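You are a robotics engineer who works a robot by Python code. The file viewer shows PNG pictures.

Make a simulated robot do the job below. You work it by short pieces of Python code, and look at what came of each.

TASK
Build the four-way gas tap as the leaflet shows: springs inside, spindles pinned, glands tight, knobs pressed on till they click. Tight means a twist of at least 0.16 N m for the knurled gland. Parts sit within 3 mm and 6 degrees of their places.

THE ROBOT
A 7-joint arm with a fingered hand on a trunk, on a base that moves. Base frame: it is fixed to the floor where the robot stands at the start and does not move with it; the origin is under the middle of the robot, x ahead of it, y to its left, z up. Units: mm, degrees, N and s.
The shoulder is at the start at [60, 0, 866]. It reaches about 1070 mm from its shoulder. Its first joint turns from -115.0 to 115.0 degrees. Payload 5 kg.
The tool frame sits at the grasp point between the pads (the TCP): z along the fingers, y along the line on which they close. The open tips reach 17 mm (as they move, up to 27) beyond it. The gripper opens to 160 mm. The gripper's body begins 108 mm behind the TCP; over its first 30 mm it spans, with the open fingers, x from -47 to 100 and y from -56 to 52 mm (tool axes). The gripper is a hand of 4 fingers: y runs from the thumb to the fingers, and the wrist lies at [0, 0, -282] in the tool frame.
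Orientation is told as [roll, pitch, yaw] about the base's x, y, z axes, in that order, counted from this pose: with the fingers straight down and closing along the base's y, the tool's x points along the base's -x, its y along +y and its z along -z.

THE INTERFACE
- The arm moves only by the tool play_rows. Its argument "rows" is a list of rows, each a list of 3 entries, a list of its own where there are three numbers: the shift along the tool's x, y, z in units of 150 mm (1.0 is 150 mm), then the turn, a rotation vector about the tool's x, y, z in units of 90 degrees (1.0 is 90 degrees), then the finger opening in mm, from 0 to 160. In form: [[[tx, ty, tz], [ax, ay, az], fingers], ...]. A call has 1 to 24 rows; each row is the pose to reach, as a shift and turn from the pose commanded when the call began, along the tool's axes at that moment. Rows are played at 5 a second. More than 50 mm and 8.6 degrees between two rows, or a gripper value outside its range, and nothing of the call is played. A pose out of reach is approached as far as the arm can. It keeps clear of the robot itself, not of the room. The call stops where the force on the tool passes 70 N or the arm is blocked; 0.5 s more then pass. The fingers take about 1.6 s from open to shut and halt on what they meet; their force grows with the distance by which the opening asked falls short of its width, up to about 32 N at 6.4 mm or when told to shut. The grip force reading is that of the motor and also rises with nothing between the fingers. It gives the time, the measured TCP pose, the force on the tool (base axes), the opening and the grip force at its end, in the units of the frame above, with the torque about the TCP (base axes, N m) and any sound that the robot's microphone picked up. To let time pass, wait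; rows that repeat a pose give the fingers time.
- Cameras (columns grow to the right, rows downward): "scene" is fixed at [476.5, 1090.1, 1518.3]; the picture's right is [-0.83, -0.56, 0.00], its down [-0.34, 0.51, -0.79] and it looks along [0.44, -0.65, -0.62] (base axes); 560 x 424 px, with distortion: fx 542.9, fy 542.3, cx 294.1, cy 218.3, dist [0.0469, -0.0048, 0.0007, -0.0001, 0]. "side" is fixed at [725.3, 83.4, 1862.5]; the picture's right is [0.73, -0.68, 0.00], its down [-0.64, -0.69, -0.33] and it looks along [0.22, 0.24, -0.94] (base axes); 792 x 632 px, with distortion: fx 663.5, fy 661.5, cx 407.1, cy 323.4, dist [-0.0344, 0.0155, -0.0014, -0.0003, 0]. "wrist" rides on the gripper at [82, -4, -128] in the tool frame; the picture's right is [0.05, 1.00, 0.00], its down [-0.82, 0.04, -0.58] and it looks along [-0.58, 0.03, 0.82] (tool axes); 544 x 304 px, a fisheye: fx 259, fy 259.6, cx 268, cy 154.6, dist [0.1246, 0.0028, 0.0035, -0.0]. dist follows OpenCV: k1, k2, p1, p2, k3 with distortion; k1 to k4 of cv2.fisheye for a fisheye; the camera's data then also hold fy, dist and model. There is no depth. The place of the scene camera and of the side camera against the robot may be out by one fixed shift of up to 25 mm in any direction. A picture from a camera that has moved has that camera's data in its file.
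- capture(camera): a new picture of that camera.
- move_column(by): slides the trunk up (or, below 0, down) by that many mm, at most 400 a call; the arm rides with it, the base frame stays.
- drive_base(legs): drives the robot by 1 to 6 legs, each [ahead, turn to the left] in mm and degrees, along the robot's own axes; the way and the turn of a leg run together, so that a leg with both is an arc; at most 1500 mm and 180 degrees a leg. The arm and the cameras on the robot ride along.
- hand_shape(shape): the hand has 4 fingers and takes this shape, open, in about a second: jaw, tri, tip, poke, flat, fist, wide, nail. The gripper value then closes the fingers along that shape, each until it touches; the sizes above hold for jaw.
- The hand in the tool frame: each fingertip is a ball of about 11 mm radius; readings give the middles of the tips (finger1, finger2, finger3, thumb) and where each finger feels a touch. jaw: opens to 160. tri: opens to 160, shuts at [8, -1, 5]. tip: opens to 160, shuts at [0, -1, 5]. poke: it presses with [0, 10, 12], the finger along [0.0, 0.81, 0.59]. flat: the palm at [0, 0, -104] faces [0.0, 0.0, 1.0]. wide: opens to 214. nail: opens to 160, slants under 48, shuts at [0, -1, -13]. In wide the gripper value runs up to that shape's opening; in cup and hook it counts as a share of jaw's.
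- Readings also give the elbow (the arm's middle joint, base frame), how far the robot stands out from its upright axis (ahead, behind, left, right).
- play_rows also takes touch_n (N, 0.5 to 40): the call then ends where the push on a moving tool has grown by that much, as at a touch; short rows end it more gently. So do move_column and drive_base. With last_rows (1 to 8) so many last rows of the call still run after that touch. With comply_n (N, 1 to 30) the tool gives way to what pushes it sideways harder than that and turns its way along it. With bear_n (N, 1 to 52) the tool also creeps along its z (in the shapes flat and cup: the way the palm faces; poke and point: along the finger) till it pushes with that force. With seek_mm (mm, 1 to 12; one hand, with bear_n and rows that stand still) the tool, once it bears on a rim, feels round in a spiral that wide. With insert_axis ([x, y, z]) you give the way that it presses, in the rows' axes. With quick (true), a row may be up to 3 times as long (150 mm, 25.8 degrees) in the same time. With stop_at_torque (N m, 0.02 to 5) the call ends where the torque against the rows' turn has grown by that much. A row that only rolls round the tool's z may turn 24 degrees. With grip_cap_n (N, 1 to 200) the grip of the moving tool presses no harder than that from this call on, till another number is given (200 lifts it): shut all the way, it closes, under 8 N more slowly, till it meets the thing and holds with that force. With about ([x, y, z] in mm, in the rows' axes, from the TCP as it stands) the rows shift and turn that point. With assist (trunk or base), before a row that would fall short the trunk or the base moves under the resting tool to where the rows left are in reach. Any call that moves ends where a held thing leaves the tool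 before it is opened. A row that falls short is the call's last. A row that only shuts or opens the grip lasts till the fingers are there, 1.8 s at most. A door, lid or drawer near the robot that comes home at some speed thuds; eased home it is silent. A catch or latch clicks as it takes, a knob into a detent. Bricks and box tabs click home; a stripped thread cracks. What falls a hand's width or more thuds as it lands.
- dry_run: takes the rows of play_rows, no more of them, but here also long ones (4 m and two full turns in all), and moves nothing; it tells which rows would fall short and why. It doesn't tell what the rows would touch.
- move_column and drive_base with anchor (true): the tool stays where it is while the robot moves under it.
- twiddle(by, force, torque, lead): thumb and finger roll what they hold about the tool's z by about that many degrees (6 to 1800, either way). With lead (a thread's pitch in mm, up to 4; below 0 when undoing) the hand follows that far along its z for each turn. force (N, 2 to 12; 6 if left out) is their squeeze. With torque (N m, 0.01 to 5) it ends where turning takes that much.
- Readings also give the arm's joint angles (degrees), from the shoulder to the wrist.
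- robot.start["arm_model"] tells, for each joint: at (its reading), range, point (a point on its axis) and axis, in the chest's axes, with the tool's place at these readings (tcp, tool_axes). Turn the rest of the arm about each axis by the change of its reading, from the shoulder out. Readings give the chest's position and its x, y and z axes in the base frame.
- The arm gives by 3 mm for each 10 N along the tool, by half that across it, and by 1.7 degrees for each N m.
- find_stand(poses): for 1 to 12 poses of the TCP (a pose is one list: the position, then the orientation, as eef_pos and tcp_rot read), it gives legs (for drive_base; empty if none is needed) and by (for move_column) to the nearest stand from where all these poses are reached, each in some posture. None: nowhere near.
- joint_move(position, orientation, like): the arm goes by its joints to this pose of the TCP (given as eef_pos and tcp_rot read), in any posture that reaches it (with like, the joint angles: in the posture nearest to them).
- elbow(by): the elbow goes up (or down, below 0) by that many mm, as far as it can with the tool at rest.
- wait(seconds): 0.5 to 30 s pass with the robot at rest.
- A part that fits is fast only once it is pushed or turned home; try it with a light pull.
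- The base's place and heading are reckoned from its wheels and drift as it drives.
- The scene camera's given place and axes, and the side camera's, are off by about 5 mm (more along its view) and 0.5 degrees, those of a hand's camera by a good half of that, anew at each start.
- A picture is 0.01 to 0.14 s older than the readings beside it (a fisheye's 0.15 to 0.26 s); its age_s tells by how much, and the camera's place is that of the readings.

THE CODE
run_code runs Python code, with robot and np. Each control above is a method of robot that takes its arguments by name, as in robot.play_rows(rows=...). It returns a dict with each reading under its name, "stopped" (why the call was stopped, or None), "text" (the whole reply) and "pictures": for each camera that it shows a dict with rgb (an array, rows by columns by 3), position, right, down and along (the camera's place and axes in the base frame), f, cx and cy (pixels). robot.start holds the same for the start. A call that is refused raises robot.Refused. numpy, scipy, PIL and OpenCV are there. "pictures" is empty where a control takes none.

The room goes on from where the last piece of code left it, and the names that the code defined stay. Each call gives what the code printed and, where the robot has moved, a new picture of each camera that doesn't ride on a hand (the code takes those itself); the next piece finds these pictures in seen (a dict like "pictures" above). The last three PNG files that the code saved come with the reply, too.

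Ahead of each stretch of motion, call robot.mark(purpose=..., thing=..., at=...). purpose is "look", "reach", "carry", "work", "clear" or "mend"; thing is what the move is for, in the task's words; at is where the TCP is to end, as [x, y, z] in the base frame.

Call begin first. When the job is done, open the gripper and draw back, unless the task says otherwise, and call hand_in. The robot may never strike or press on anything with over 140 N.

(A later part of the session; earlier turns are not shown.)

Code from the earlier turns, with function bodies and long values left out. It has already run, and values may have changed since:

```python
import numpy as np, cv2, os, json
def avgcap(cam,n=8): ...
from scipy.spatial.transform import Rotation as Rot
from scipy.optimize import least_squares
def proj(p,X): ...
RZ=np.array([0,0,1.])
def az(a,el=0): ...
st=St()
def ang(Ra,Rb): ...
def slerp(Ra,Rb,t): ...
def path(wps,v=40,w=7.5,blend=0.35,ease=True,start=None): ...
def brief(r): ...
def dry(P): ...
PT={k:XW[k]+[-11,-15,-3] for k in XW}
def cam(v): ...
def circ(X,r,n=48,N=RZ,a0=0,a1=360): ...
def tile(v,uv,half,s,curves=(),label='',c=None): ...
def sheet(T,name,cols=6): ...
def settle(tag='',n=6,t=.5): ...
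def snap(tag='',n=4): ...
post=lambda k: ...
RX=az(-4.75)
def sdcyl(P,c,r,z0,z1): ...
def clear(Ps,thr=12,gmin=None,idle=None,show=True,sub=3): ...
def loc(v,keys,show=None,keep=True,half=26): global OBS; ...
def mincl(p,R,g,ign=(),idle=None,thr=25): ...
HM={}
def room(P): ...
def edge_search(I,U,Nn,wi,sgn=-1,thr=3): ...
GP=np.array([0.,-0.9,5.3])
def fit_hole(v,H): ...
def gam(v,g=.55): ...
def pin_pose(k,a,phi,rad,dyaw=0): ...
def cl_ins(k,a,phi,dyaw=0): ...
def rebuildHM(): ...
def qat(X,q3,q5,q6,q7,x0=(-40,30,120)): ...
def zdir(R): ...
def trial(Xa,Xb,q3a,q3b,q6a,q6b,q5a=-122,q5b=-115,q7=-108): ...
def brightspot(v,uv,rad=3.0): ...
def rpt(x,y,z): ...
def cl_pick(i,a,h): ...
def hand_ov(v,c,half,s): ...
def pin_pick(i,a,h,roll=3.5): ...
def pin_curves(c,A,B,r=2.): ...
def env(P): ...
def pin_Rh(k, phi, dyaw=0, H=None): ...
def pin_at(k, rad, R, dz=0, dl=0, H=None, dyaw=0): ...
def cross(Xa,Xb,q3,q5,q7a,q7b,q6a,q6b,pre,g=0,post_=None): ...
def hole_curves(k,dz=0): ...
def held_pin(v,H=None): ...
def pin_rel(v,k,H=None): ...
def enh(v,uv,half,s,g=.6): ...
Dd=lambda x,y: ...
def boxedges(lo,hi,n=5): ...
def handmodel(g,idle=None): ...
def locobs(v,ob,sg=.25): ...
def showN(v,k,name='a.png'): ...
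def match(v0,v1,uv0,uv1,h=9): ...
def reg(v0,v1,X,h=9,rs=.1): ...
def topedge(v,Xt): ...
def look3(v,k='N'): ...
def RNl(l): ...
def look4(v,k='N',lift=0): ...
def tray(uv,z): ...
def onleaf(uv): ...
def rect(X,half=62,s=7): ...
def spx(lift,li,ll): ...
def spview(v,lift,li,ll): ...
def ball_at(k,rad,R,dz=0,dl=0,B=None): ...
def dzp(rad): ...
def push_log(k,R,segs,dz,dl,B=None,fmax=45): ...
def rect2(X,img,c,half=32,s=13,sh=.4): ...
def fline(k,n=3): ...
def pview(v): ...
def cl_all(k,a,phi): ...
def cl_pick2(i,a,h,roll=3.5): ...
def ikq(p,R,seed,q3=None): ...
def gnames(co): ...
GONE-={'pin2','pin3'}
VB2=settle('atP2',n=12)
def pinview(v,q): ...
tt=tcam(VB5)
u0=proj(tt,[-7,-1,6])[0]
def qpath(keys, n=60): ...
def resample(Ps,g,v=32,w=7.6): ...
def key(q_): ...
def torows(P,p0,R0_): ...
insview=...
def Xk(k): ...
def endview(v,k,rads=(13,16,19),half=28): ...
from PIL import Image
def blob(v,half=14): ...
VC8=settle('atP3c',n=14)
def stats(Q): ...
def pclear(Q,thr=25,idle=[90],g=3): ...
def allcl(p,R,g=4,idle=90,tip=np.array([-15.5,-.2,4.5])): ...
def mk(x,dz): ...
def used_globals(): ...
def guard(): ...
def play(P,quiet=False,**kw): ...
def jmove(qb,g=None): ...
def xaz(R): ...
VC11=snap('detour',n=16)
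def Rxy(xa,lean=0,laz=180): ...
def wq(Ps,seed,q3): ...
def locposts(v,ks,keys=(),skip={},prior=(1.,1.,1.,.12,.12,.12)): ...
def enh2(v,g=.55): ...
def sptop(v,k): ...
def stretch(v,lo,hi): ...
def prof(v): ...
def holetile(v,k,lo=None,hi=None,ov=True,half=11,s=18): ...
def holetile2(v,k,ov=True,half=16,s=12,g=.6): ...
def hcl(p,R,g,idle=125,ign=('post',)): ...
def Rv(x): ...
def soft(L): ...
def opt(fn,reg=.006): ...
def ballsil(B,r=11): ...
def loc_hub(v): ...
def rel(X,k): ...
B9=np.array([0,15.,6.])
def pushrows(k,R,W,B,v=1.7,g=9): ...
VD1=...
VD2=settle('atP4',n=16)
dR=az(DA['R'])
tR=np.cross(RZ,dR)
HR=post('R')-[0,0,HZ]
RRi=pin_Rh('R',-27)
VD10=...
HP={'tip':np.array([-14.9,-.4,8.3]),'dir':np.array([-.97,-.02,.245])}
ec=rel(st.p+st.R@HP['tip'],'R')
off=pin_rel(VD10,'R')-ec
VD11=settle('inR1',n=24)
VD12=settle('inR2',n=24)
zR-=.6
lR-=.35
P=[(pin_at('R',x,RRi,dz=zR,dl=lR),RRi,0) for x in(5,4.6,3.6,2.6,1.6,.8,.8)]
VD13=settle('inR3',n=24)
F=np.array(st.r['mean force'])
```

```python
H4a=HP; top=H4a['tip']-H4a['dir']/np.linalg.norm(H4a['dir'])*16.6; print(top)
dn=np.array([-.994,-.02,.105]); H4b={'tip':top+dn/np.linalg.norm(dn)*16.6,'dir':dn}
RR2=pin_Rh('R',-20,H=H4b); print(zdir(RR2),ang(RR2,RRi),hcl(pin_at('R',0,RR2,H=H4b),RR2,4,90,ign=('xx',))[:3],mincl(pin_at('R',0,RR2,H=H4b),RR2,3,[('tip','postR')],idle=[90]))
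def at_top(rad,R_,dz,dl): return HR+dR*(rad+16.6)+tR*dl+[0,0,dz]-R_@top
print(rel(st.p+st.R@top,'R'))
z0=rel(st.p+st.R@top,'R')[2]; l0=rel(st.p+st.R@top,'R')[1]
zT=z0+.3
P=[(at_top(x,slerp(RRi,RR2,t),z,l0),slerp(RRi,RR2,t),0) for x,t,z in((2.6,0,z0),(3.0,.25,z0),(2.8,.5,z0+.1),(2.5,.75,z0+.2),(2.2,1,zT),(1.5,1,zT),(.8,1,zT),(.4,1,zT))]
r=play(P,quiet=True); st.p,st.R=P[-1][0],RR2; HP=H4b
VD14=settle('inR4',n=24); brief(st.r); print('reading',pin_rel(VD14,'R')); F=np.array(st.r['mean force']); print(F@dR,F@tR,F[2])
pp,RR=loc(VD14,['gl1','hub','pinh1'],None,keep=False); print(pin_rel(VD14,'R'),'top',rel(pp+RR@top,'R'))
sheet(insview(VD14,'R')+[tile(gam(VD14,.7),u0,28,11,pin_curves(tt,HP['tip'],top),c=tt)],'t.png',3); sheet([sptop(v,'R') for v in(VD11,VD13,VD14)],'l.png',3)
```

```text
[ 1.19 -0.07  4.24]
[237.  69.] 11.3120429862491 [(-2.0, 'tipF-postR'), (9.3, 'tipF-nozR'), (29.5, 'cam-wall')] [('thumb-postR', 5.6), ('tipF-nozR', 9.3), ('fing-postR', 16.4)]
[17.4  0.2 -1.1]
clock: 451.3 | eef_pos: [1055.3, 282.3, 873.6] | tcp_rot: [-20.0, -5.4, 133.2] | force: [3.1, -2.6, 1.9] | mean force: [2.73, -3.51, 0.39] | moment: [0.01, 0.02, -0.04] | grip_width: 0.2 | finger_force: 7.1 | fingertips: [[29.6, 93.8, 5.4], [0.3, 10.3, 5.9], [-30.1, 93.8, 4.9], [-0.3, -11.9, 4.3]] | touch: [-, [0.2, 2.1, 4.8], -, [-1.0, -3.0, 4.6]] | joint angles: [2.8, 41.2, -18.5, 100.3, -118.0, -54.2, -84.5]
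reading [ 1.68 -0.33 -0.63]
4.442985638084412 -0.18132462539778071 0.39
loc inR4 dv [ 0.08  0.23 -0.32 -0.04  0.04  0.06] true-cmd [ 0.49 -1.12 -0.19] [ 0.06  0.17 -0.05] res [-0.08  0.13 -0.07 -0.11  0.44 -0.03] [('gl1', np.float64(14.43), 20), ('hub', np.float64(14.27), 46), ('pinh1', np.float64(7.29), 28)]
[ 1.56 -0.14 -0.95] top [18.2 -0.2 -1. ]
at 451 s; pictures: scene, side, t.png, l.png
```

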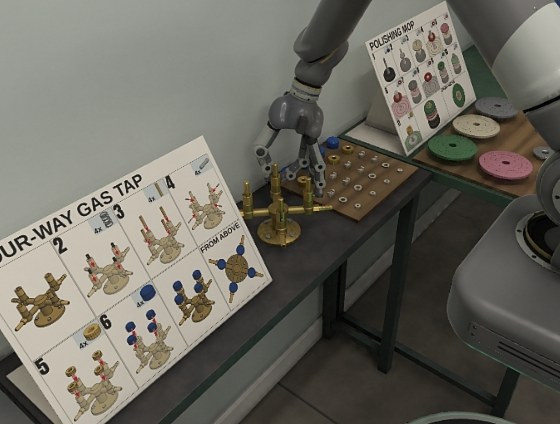

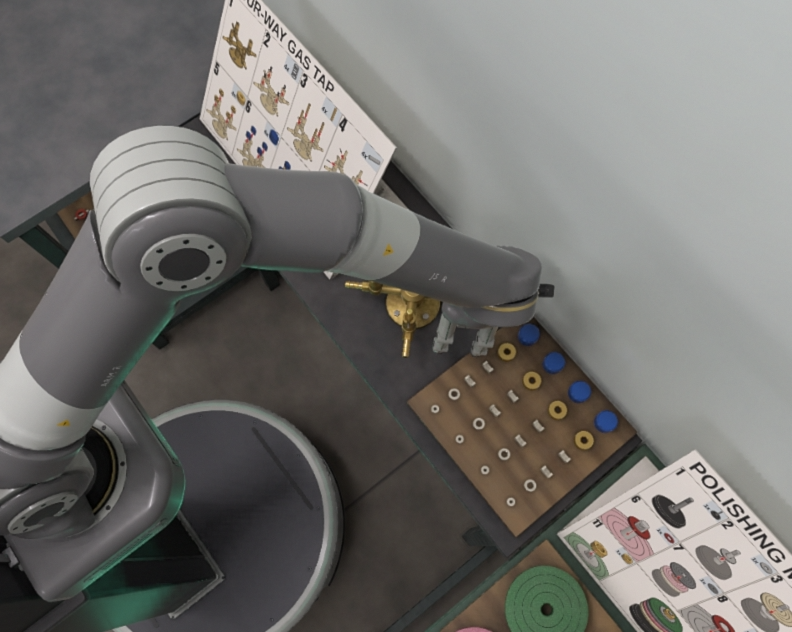

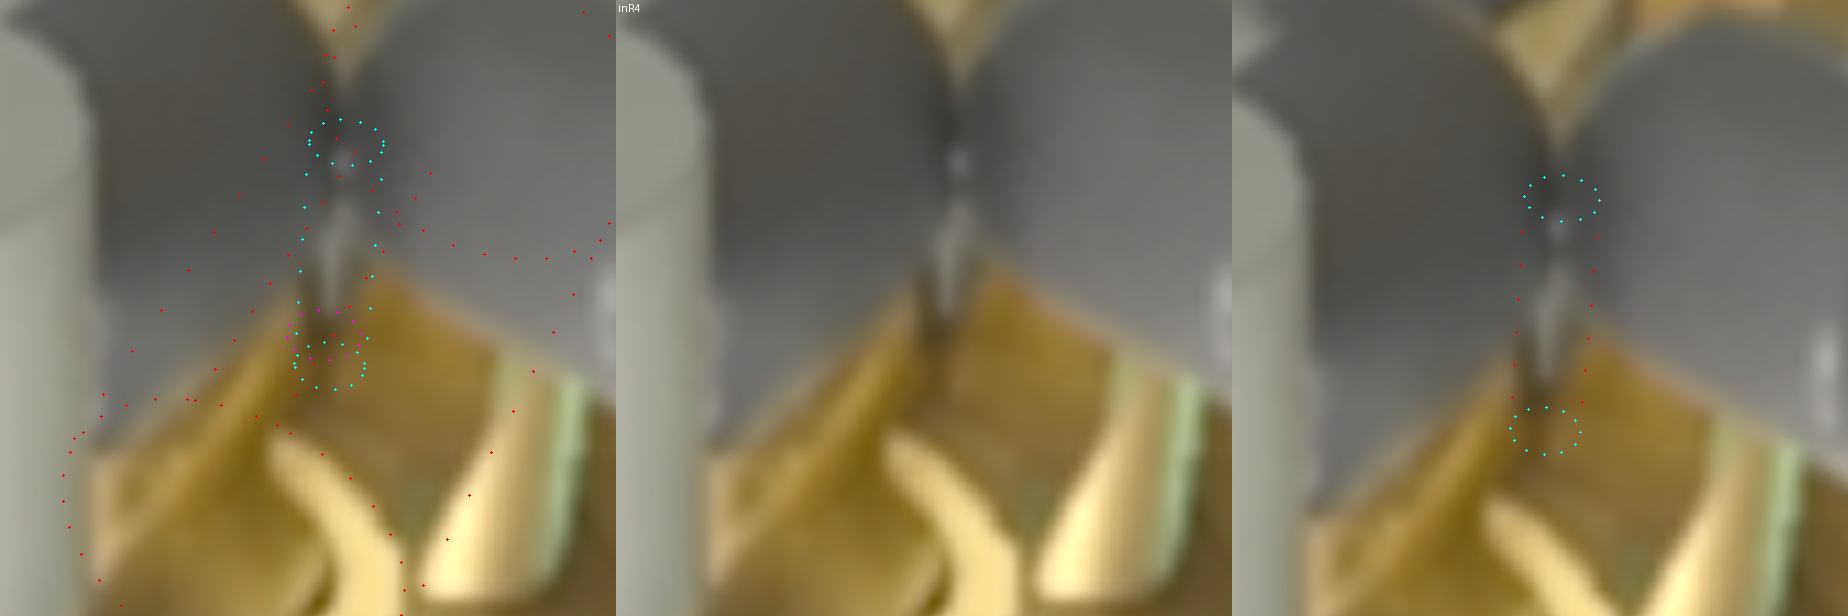

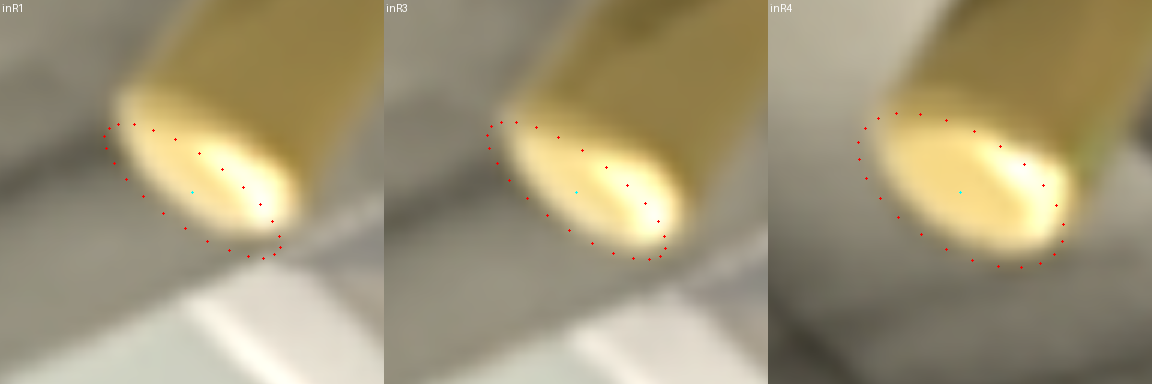

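```python
P=[(at_top(x,RR2,zT+.3,l0+.1),RR2,0) for x in(-.4,-1.4,-2.6,-3.8,-4.8,-5.6,-5.6)]
r=play(P,grip_cap_n=14,quiet=True); st.p,st.R=P[-1][0],RR2; brief(r); F=np.array(r['force']); print(F@dR,F@tR,F[2])
VD15=snap('inR5',n=24); print('reading',pin_rel(VD15,'R')); pp,RR=loc(VD15,['gl1','hub'],None,keep=False); print(pin_rel(VD15,'R'))
sheet(insview(VD15,'R'),'t.png',3); sheet([sptop(v,'R') for v in(VD11,VD14,VD15)],'l.png',3)
H90={'tip':np.array([-15.5,0,4.5]),'dir':np.array([-1.,0,0])}
for phi in(-20,-14,-8,-2):
    R_=pin_Rh('R',phi,H=H90); print(phi,zdir(R_),[mincl(ball_at('R',x,R_,0,0,B9),R_,9,[('tipF','postR')],idle=[125]) for x in(30,20)])
```

```text
clock: 452.8 | eef_pos: [1055.0, 282.8, 874.1] | tcp_rot: [-20.2, -4.8, 132.8] | force: [10.5, -9.3, -2.5] | moment: [-0.13, -0.13, -0.01] | grip_width: 0.2 | finger_force: 14.4 | fingertips: [[29.8, 94.2, 3.8], [-0.1, 8.6, 5.4], [-30.2, 95.1, 3.4], [-0.3, -11.9, 4.3]] | touch: [-, [-2.8, 3.7, 9.5], -, [-2.4, -3.5, 4.5]] | joint angles: [2.5, 40.6, -18.6, 101.3, -117.9, -53.0, -85.2] | joints allow a turn about the tool's z of: [260.0, -110.0]
13.881031287841507 2.0141922415611537 -2.5
reading [ 0.85 -0.41 -0.41]
loc inR5 dv [ 0.26  0.24 -0.25  0.01 -0.01  0.01] true-cmd [ 3.75 -5.2  -0.03] [-0.31 -0.4  -0.48] res [-0.02 -0.    0.01 -0.01] [('gl1', np.float64(14.54), 20), ('hub', np.float64(14.19), 47)]
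[ 0.84 -0.06 -0.66]
-20 [220.  70.] [[('fing-postR', 14.9), ('tipF-nozR', 15.6), ('tipT-postR', 20.5)], [('fing-postR', 7.8), ('tipF-nozR', 13.4), ('tipT-postR', 14.0)]]
-14 [220.  76.] [[('cam-wall', 12.8), ('fing-postR', 14.2), ('tipF-nozR', 15.6)], [('fing-postR', 6.9), ('tipF-nozR', 13.4), ('tipT-postR', 15.0)]]
-8 [220.  82.] [[('cam-wall', 2.4), ('fing-postR', 13.4), ('tipF-nozR', 15.6)], [('fing-postR', 5.9), ('cam-wall', 9.4), ('tipF-nozR', 13.4)]]
-2 [220.  88.] [[('cam-wall', -8.1), ('fing-postR', 12.7), ('thumb-wall', 13.6)], [('cam-wall', -1.0), ('fing-postR', 5.1), ('tipF-nozR', 13.4)]]
at 453 s; pictures: scene, side, t.png, l.png
```

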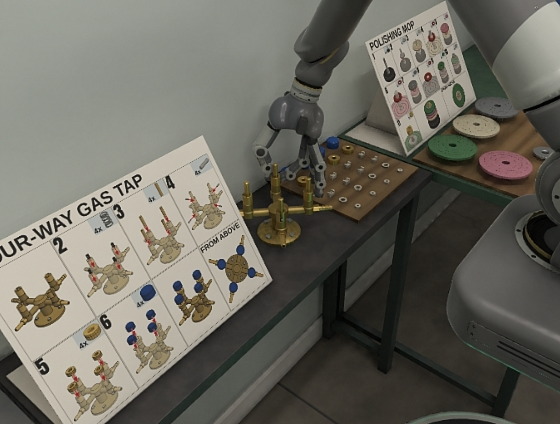

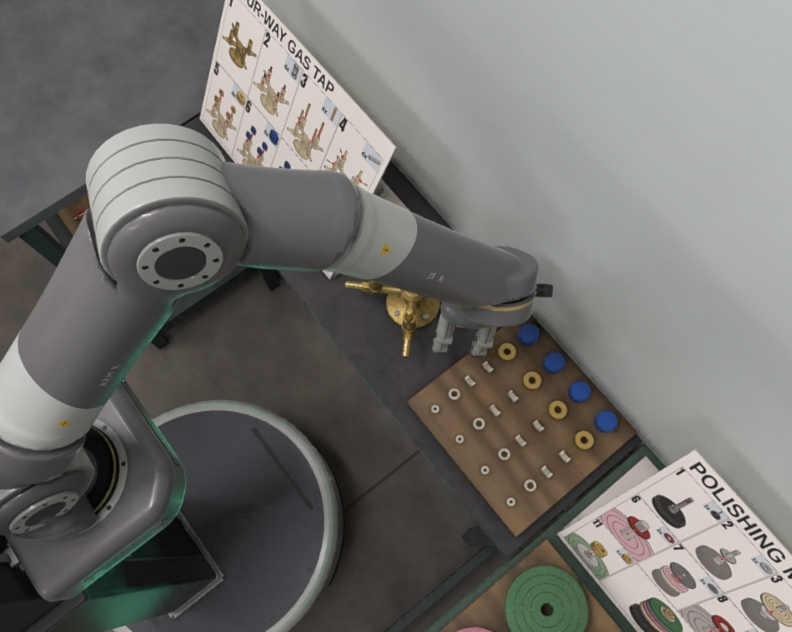

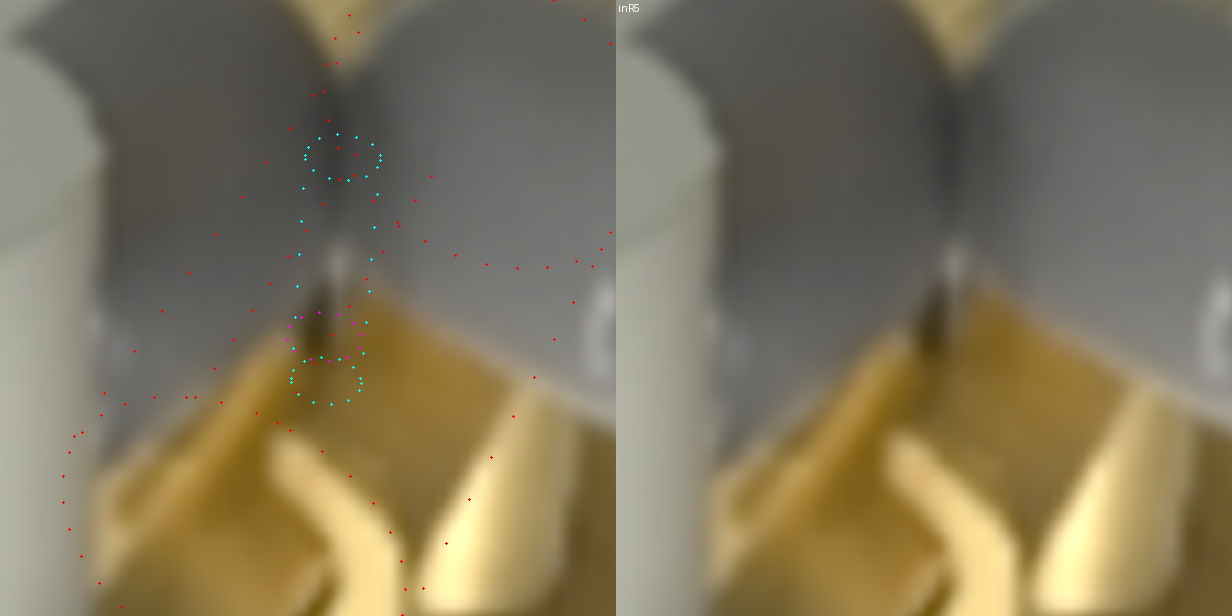

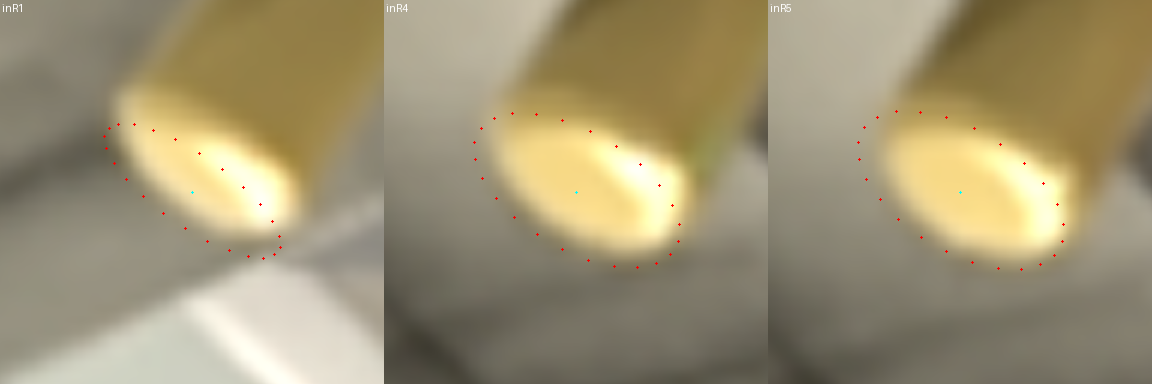

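```python
RRp=pin_Rh('R',-20,H=H90); Rm_=slerp(RR2,RRp,.8)
pb=ball_at('R',30.5,RRp,0,0,B9)
p1=at_top(-1,RR2,zT+.3,l0); p2=at_top(3.5,RR2,zT+.3,l0); pm_=HR+dR*28.5+tR*3+[0,0,1]-Rm_@GP
P=[(p1,RR2,0),(p1,RR2,9),(p2,RR2,9)]+path([(pm_,Rm_,9),(pb,RRp,9)],v=5.5,w=4,blend=.25,start=(p2,RR2,9))
o=clear(P[1:],thr=14,gmin=3,idle=[125]); d=dry(P); print(d[:30],len(P)); print([rel(p_+R_@B9,'R').tolist() for p_,R_,_ in P])
o2=[x for x in o if not x[0][1].startswith('postR')]
robot.mark(purpose='reach',thing='pin 4, to press it home',at=[float(x) for x in pb])
if 'every row' in d and o2[0][1][0]>4.5:
    r=play(P)
    VD16=settle('behindR',n=24); brief(st.r)
    pp,RR=loc(VD16,['gl1','hub'],None,keep=False); print(rel(pp+RR@B9,'R'))
    ub=proj(tt,[-6,8,4])[0]
    sheet([tile(gam(VD16,.7),ub,36,8,[ballsil(B9),B9[None]],c=tt)]+endview(VD16,'R'),'t.png',3); sheet([sptop(v,'R') for v in(VD11,VD16)],'l.png',3)
```

```text
clear: tipF-postR -5.7@0, tipT-postR -4.3@0, thumb-postR 3.4@0, tipF-nozR 8.7@0
every row is in reach
fingerti 9
[[14.5, -13.4, -7.2], [14.5, -13.4, -7.2], [19.0, -13.4, -7.2], [21.5, -13.0, -6.7], [26.4, -12.1, -5.6], [29.0, -9.2, -4.0], [29.7, -4.7, -2.1], [30.2, -1.6, -0.7], [30.5, 0.0, 0.0]]
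err [ 0.47  0.66 -0.49] 0.13
clock: 455.8 | eef_pos: [1074.7, 282.4, 881.2] | tcp_rot: [-20.0, -0.1, 130.3] | force: [-0.2, -0.1, -0.6] | moment: [-0.02, 0.03, 0.02] | grip_width: 8.4 | finger_force: 0.0 | fingertips: [[30.3, 124.4, -15.0], [-0.8, 14.8, 6.0], [-30.3, 123.5, -14.3], [0.8, -17.5, 4.8]] | joint angles: [-0.3, 39.6, -19.8, 102.1, -118.1, -46.7, -85.6] | joints allow a turn about the tool's z of: [260.0, -110.0]
clock: 456.3 | eef_pos: [1074.6, 282.5, 881.2] | tcp_rot: [-20.0, -0.1, 130.3] | force: [0.6, -0.5, 0.6] | mean force: [0.27, -0.11, 0.33] | moment: [0.0, -0.02, -0.01] | grip_width: 8.4 | finger_force: 0.0 | fingertips: [[30.3, 124.4, -15.0], [-0.8, 14.8, 6.0], [-30.5, 125.7, -15.5], [0.8, -17.5, 4.8]] | joint angles: [-0.3, 39.6, -19.8, 102.1, -118.1, -46.7, -85.5]
loc behindR dv [-0.19  0.03 -0.63  0.01 -0.01  0.03] true-cmd [-0.49  0.56 -0.67] [0.03 0.07 0.1 ] res [-0.03  0.01  0.05 -0.01] [('gl1', np.float64(14.43), 41), ('hub', np.float64(14.27), 36)]
[29.8 -0.  -0.7]
ball [29.76  4.52  1.2 ]
at 456 s; pictures: scene, side, t.png, l.png
```

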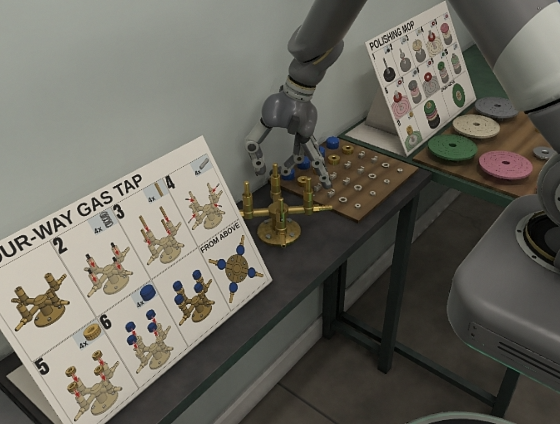

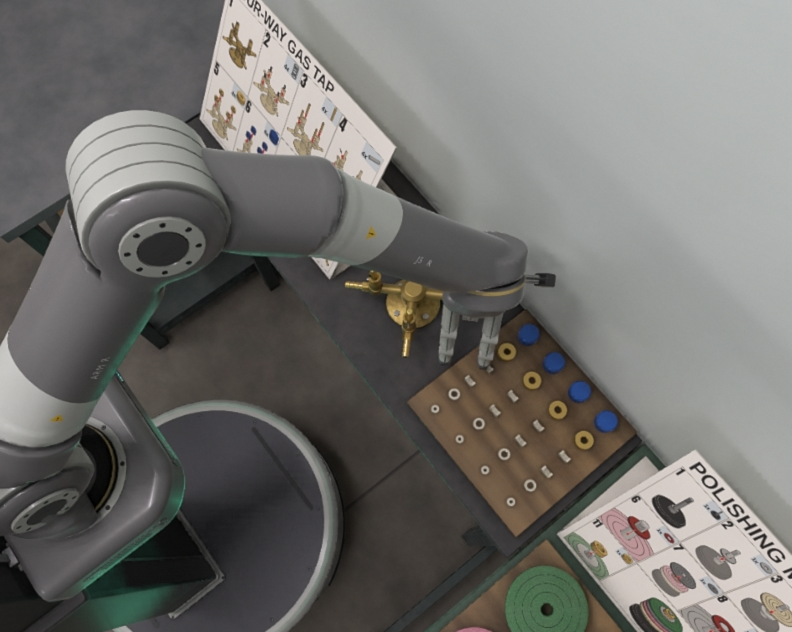

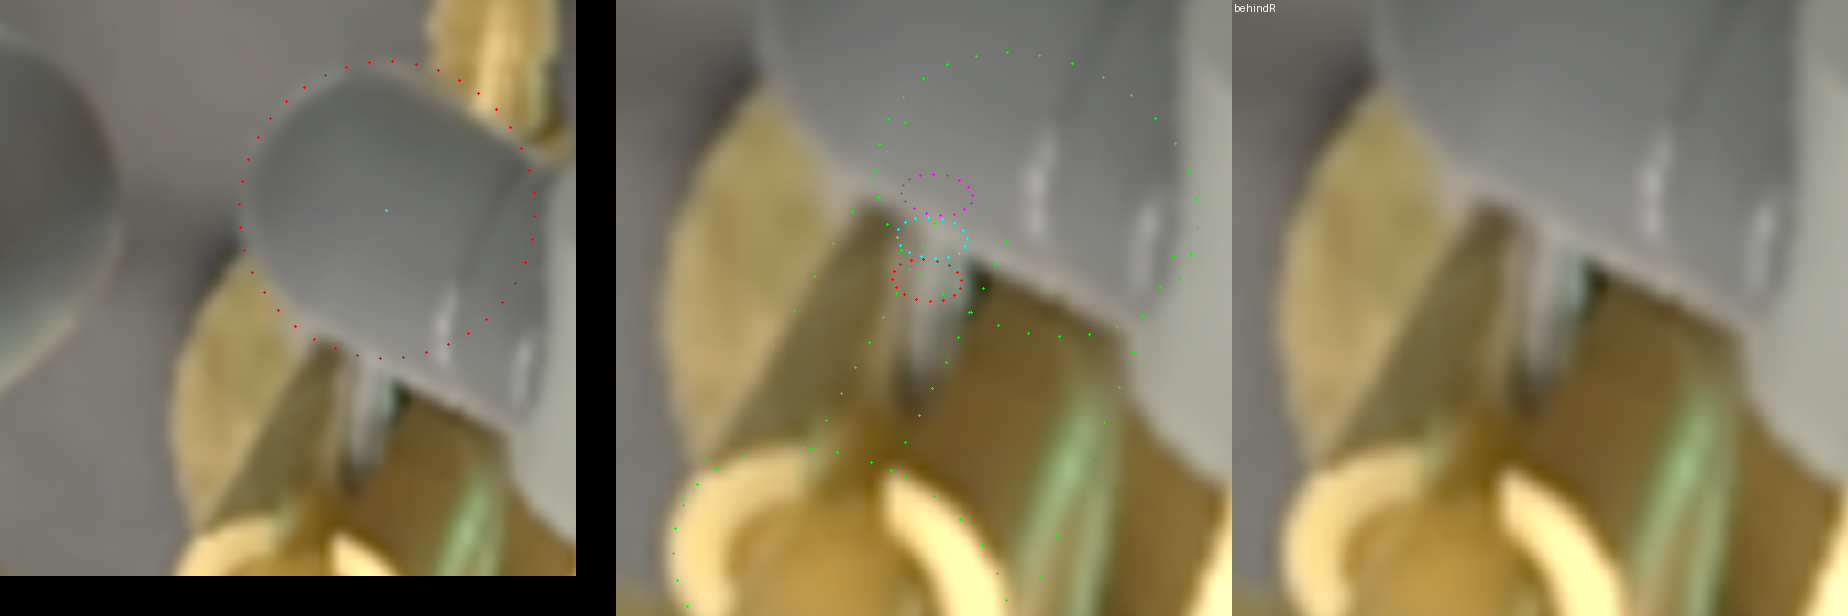

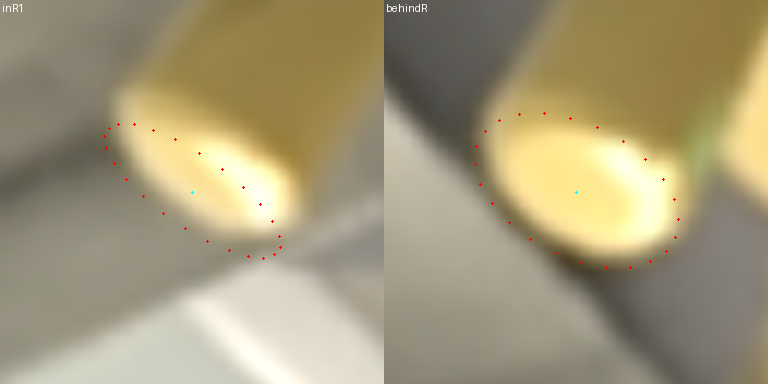

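```python
robot.mark(purpose='work',thing='pin 4, pressing it home',at=[float(x) for x in ball_at('R',20,RRp,B=B9)])
r=pushrows('R',RRp,[(28,0,-.3),(24,.1,-.3),(15,.3,-.2)],B9)
VD17=snap('pushR',n=16); sheet(endview(VD17,'R',(13,16)),'t.png',2)
```

```text
ball [20.1 -1.2 -0.1] F [11.3 -0.6  0.9] touch [None, [13.1, -1.8, -0.2], None, None] [-0.8, 14.8, 6.0] None ['heard: snap']
ball [19.6   3.33  2.88]
at 459 s; pictures: scene, side, t.png
```

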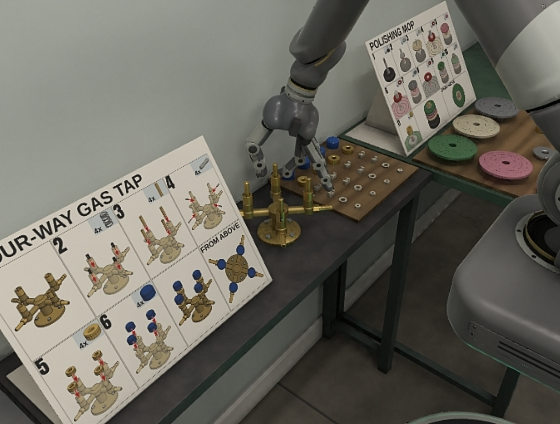

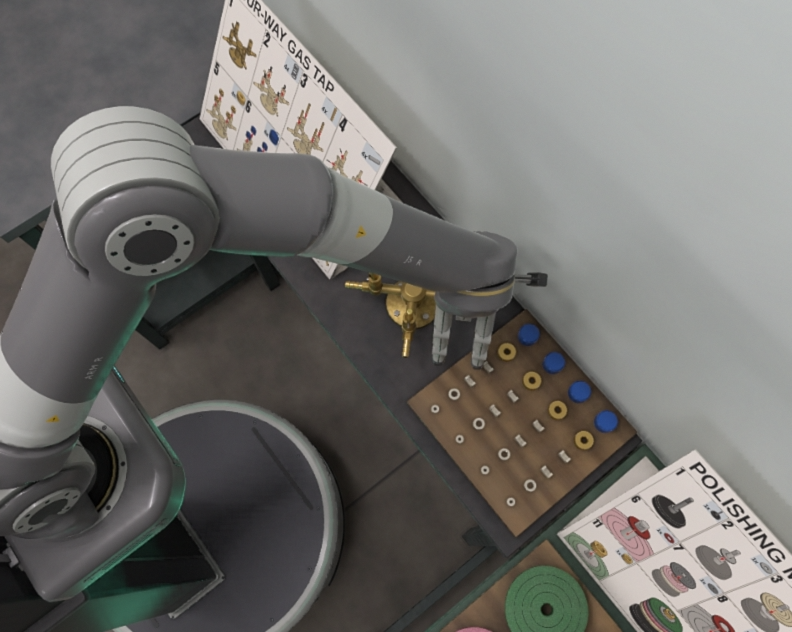

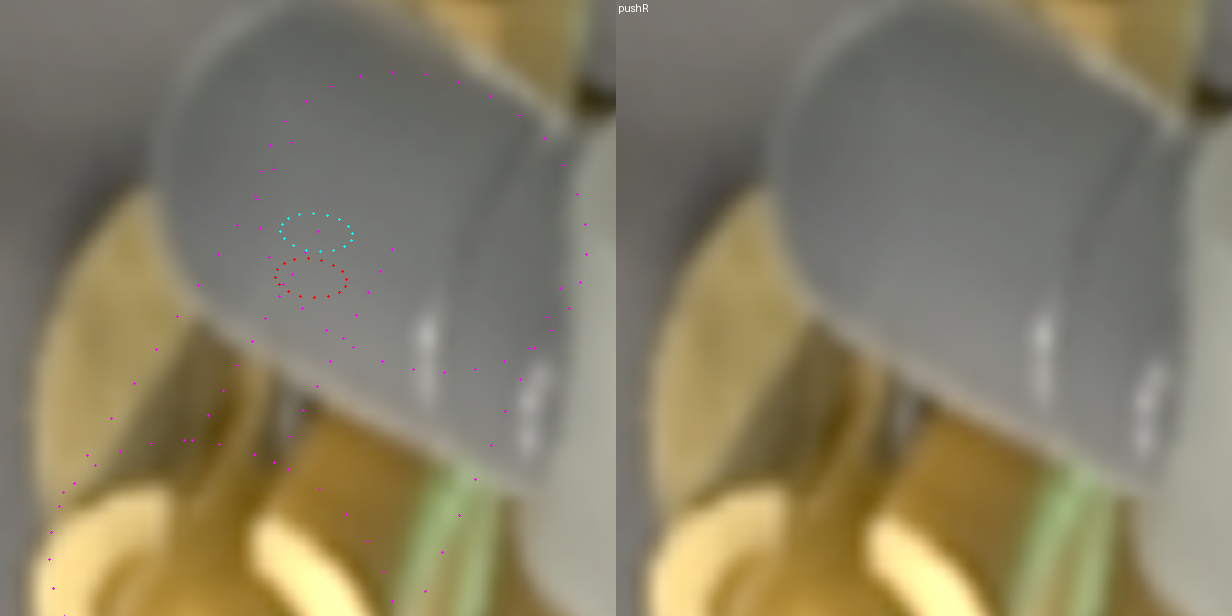

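```python
S_=avgcap('scene',24)['rgb']
Image.fromarray(S_[270:424,30:230]).resize((1400,1078),Image.BICUBIC).save('t.png')
c=cam(VD1); u=proj(c,PT['gl3']-[0,0,6])[0]
def glcurves(c,X,r=14.7,h=13): return [circ(X,r,32),circ(X-[0,0,h],r,32),circ(X,5.5,16)]
sheet([tile(gam(VD1,.8),u,34,9,glcurves(c,PT['gl3'])),tile(gam(VD1,.8),u,34,9,[]),tile(gam(VD1,.8),proj(c,PT['gl3']+RX*47.4-[0,0,3])[0],34,9,[circ(PT['gl3']+RX*47.4+[0,0,6.6],18,32),circ(PT['gl3']+RX*47.4-[0,0,12.9],18,32)])],'l.png',3)
print(PT['bc1'],PT['knob1'],PT['knob2'],PT['gl1'],room(np.array([post(k) for k in 'FRLN'])))
```

```text
[879.5  225.36 789.17] [1102.77  168.77  808.63] [1097.29  104.86  807.42] [1055.28  172.25  802.09] [[1017.39  470.58  883.94]
 [1017.13  382.8   883.92]
 [ 929.62  470.79  883.94]
 [ 929.41  383.05  883.97]]
at 459 s; pictures: t.png, l.png
```

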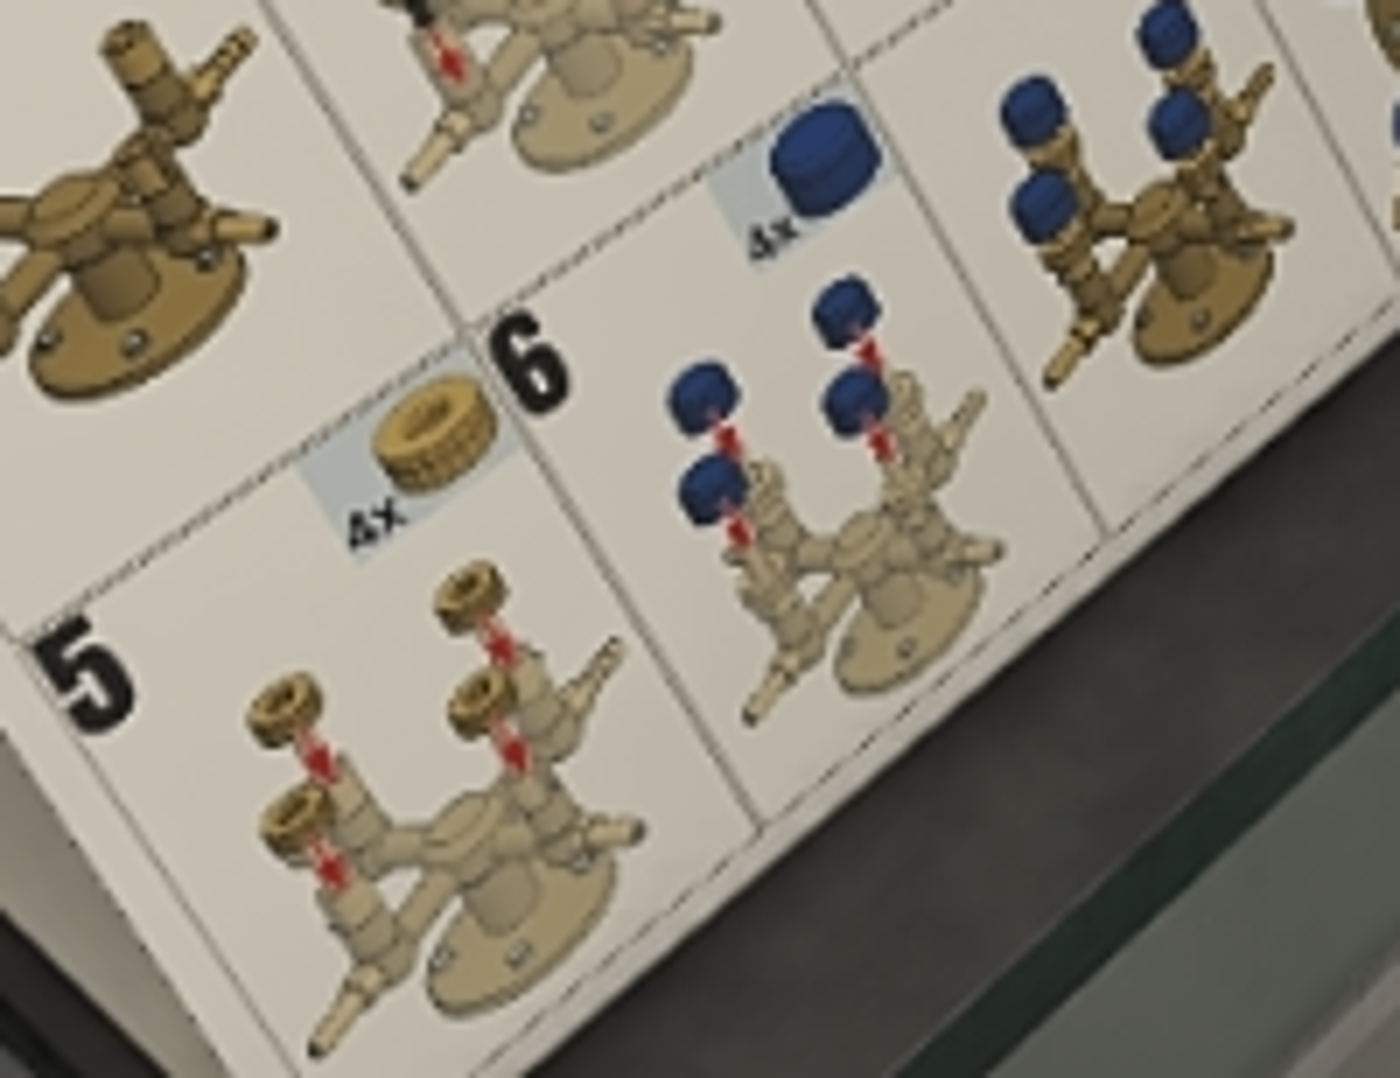

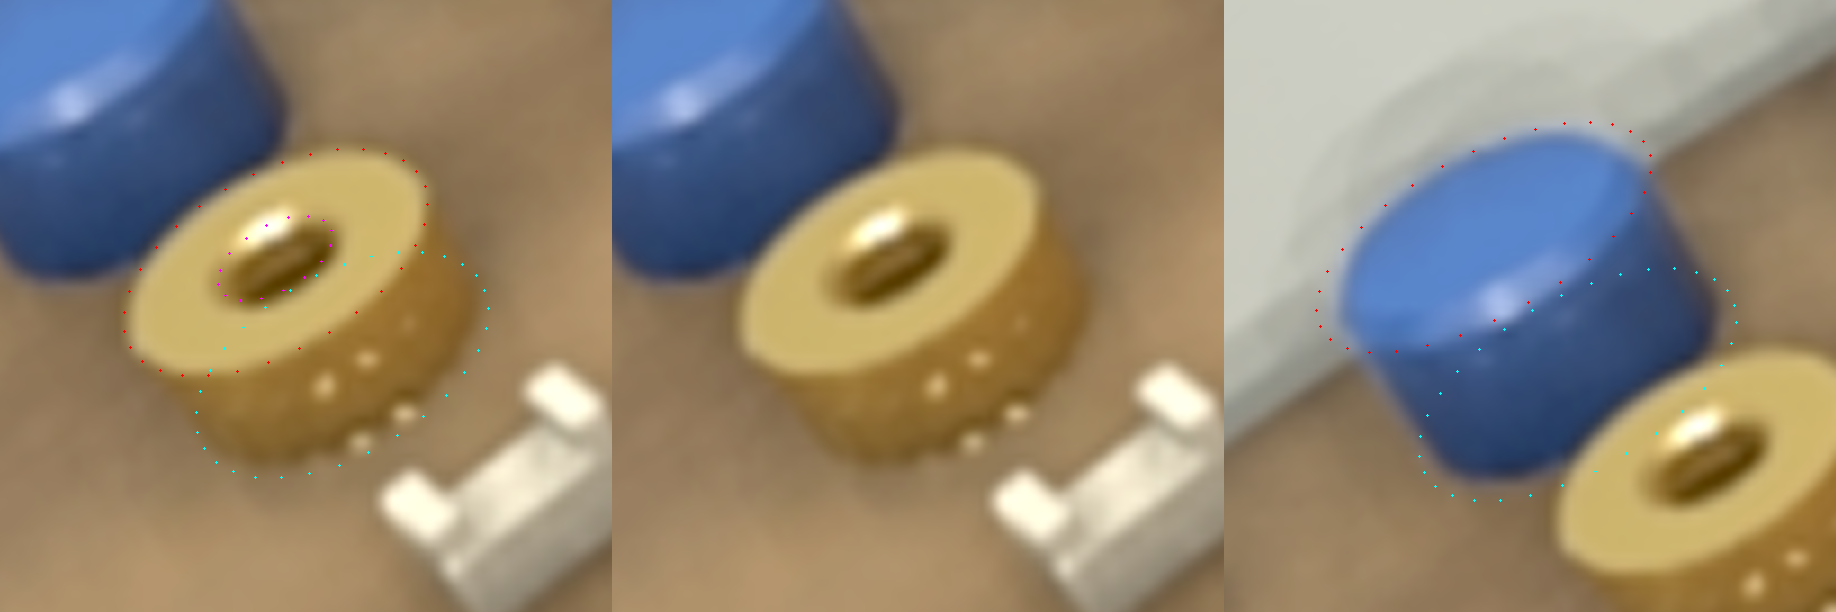

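```python
def silfit(v,X,r0,h0,w,show=True,win=(4,2,1.5),top_r=None):
    # fit radius, top and bottom of a standing cylinder from its outline
    c=cam(v); I=v['rgb'].astype(float)@np.array(w); x=np.array([0,0,r0,0,h0])
    def outline(x):
        T=X+[x[0],x[1],x[3]]; pts=np.r_[circ(T,x[2],72),circ(T-[0,0,x[4]],x[2],72)]; return pts
    from scipy.spatial import ConvexHull
    for wi in win:
        U=proj(c,outline(x)); hv=ConvexHull(U).vertices; Uh=U[hv]; tg=np.roll(Uh,-1,0)-np.roll(Uh,1,0); Nn=np.c_[tg[:,1],-tg[:,0]]; Nn/=np.linalg.norm(Nn,axis=1)[:,None]
        s_,ok,g_=edge_search(I,Uh,Nn,wi,-1); E=Uh+s_[:,None]*Nn
        f=lambda x: np.r_[(((proj(c,outline(x))[hv]-E)*Nn).sum(1))[ok],x[:2]*.3,x[3]*.3]
        so=least_squares(f,x,loss='cauchy',f_scale=.3); x=so.x
    return x,ok.sum(),tile(gam(v,.8),proj(c,X-[0,0,h0/2])[0],34,6,[outline(x)[hv]],v['tag'])
T=[]
for v in (VD1,VD2,VC8,VB2):
    for i in(3,4) if v in (VD1,VD2) else (2,3):
        x,n_,t=silfit(v,PT[f'gl{i}']+RX*47.4+[0,0,6.3],16.4,18.5,(-.6,0,.6)); print(v['tag'],'knob',i,np.round(x,2),n_); T.append(t)
sheet(T,'t.png',4)
```

```text
hovP4 knob 3 [ 0.25 -0.05 15.31  1.01 20.14] 65
hovP4 knob 4 [ 0.29  0.1  15.86  0.59 18.97] 74
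Traceback (most recent call last):
  File "code296", line 15, in <module>
    for i in(3,4) if v in (VD1,VD2) else (2,3):
                     ^^^^^^^^^^^^^^
ValueError: The truth value of an array with more than one element is ambiguous. Use a.any() or a.all()
at 459 s; pictures: none, as the robot has not moved
```

```python
T=[]
for v,ii in ((VD1,(3,4)),(VD2,(3,4)),(VC8,(2,3)),(VC11,(3,4))):
    for i in ii:
        x,n_,t=silfit(v,PT[f'gl{i}']+RX*47.4+[0,0,6.3],16,19,(-.6,0,.6)); print(v['tag'],'knob',i,np.round(x,2),n_); T.append(t)
sheet(T,'t.png',4)
for g_ in(28,36):
    for idle in(125,90):
        nm,C,r_=handmodel(g_,[idle]); HM[(g_,idle)]=(np.array(nm),C,r_)
def Ry(ya,roll=0,lean=0):
    R_=np.stack([az(ya+90),az(ya),-RZ],1); return R_@Rot.from_euler('xy',[roll,lean],degrees=True).as_matrix()
GG=np.array([0,-1.,5.])
def cl_gl(i,ya,lean=0):
    R_=Ry(ya,2,lean); p_=PT[f'gl{i}']+[0,0,-1]-R_@GG
    return min(hcl(p_,R_,36,125,ign=(f'gland{i}','board','table'))[0],hcl(p_,R_,28,90,ign=(f'gland{i}','board','table'))[0])
def cl_post(k,ya,hs=(6,-3)):
    R_=Ry(ya); return min(min(hcl(post(k)+[0,0,h]-R_@GG,R_,36,125,ign=('post'+k,))[0],hcl(post(k)+[0,0,h]-R_@GG,R_,28,90,ign=('post'+k,))[0]) for h in hs)
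for i in(1,2,3,4): print('gl',i,[(ya,)+cl_gl(i,ya) for ya in range(0,360,10) if cl_gl(i,ya)[0]>0])
for k in 'RFLN': print(k,[(ya,)+cl_post(k,ya) for ya in range(0,360,10) if cl_post(k,ya)[0]>2])
```

```text
hovP4 knob 3 [ 0.25 -0.04 15.3   1.01 20.18] 65
hovP4 knob 4 [ 0.28  0.09 15.87  0.59 18.96] 74
atP4 knob 3 [ 0.29  0.27 15.55  0.93 19.61] 64
atP4 knob 4 [ 0.46  0.4  15.45  0.99 19.55] 67
atP3c knob 2 [ 0.13 -0.18 14.58  1.49 20.87] 52
atP3c knob 3 [ 0.39  0.45 15.38  1.09 19.51] 58
detour knob 3 [ 0.15 -0.12 16.15  0.1  18.53] 74
detour knob 4 [-0.   -0.05 16.26  0.01 17.93] 74
gl 1 [(120, 0.2, 'idle-postR'), (130, 4.1, 'tipT-knob1')]
gl 2 [(90, 0.9, 'tipF-gland1')]
gl 3 [(90, 0.9, 'tipF-gland2')]
gl 4 [(90, 0.8, 'tipF-gland3')]
R [(130, 12.5, 'idle-postL'), (210, 2.7, 'idle-postN'), (220, 17.3, 'idle-postN'), (230, 11.9, 'cam-wall'), (240, 4.8, 'cam-wall'), (290, 7.0, 'cam-wall')]
F [(220, 12.5, 'idle-postN')]
L [(110, 9.5, 'idle-leaflet'), (120, 21.1, 'tipT-hub'), (130, 20.8, 'tipT-hub'), (140, 21.1, 'tipT-hub'), (150, 22.2, 'tipT-hub'), (160, 16.6, 'thumb-postF'), (170, 12.4, 'thumb-postF'), (180, 12.4, 'thumb-postF'), (190, 16.5, 'thumb-postF'), (200, 23.4, 'thumb-postF'), (210, 26.7, 'thumb-leaflet'), (220, 17.6, 'idle-postN'), (230, 3.0, 'idle-postN'), (310, 12.5, 'idle-postR')]
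N [(40, 12.5, 'idle-postF'), (120, 2.7, 'idle-postL'), (130, 17.3, 'idle-postL'), (140, 28.8, 'tipF-nozN'), (150, 23.6, 'thumb-postR'), (160, 16.6, 'thumb-postR'), (170, 12.4, 'thumb-postR'), (180, 12.3, 'thumb-postR'), (190, 16.5, 'thumb-postR'), (200, 22.2, 'tipT-hub'), (210, 21.2, 'tipT-hub'), (220, 20.8, 'tipT-hub'), (230, 21.1, 'tipT-hub'), (240, 22.2, 'tipT-hub'), (250, 16.6, 'thumb-postL'), (260, 12.4, 'thumb-postL'), (270, 12.3, 'thumb-postL'), (280, 16.5, 'thumb-postL'), (290, 23.4, 'thumb-postL'), (300, 28.8, 'tipF-nozN'), (310, 17.6, 'idle-postR'), (320, 3.0, 'idle-postR')]
at 459 s; pictures: t.png
```

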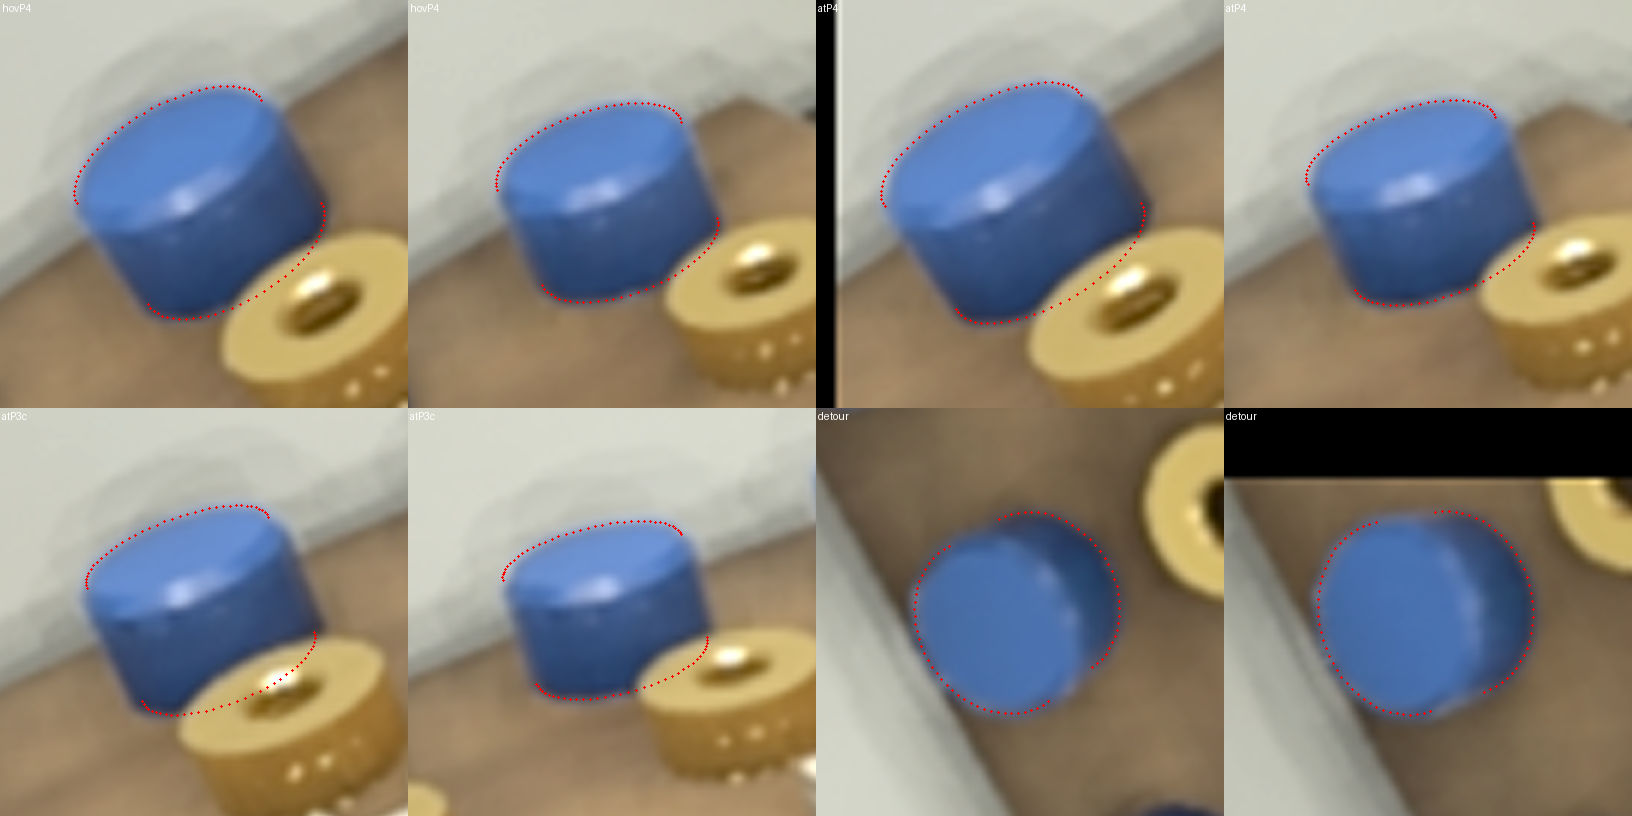

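```python
_env3=env
KT=809.0
def knobX(i): return np.r_[(PT[f'gl{i}']+RX*47.5)[:2],KT]
def env(P):
    E=_env3(P)
    for i in(1,2,3,4):
        if f'gland{i}' in E: E[f'gland{i}']=sdcyl(P,PT[f'gl{i}'],14.6,789,802.1)
        if f'knob{i}' in E: E[f'knob{i}']=sdcyl(P,knobX(i),15,789,KT-1.5)-1.4
    return E
for g_ in(26,34):
    for idle in(125,90):
        nm,C,r_=handmodel(g_,[idle]); HM[(g_,idle)]=(np.array(nm),C,r_)
def cl_gl(i,ya,lean=0,n=1):
    R_=Ry(ya,2,lean); p_=PT[f'gl{i}']+[0,0,-1]-R_@GG; ig=(f'gland{i}','board','table')
    L_=sorted(hcl(p_,R_,34,125,ign=ig)[:3]+hcl(p_,R_,26,90,ign=ig)[:3]); return L_[0] if n==1 else L_[:n]
print(zdir(Ry(220,2,8)),rel(HR+Ry(220,2,0)@np.array([0,25,6.])-Ry(220,2,0)@np.array([0,-27,4.]),'R'))
G0=set(GONE)
for i in(1,2,3,4):
    for lean in(0,6,12): print('gl',i,lean,[(ya,)+cl_gl(i,ya,lean) for ya in range(195,270,7) if cl_gl(i,ya,lean)[0]>-1])
    GONE.add(f'gland{i}')
GONE.clear(); GONE.update(G0)
```

```text
[144.  82.] [ -0.2 -51.9  -3.8]
gl 1 0 [(209, -0.4, 'tipT-knob1'), (216, -0.3, 'idle-cradle2')]
gl 1 6 [(209, 0.5, 'tipT-knob1'), (216, 0.2, 'idle-cradle2')]
gl 1 12 [(209, 1.0, 'tipT-knob1'), (216, 0.6, 'idle-cradle2'), (244, 0.7, 'idle-cradle2'), (258, -0.9, 'idle-cradle3'), (265, -0.6, 'idle-cradle3')]
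gl 2 0 [(209, -0.4, 'tipT-knob2'), (216, -0.2, 'idle-cradle3')]
gl 2 6 [(209, 0.5, 'tipT-knob2'), (216, 0.3, 'idle-cradle3')]
gl 2 12 [(209, 1.0, 'tipT-knob2'), (216, 0.7, 'idle-cradle3'), (244, 0.8, 'idle-cradle3'), (258, -0.9, 'idle-cradle4'), (265, -0.6, 'idle-cradle4')]
gl 3 0 [(209, -0.4, 'tipT-knob3'), (216, -0.2, 'idle-cradle4')]
gl 3 6 [(209, 0.5, 'tipT-knob3'), (216, 0.4, 'idle-cradle4')]
gl 3 12 [(209, 1.0, 'tipT-knob3'), (216, 0.8, 'idle-cradle4'), (244, 0.7, 'idle-cradle4'), (258, 1.9, 'idle-cradle4'), (265, 1.4, 'tipF-gland4')]
gl 4 0 [(209, -0.9, 'idle-mop'), (216, -0.2, 'idle-green')]
gl 4 6 [(216, 2.8, 'idle-mop')]
gl 4 12 [(216, -0.9, 'idle-mop')]
at 459 s; pictures: none, as the robot has not moved
```

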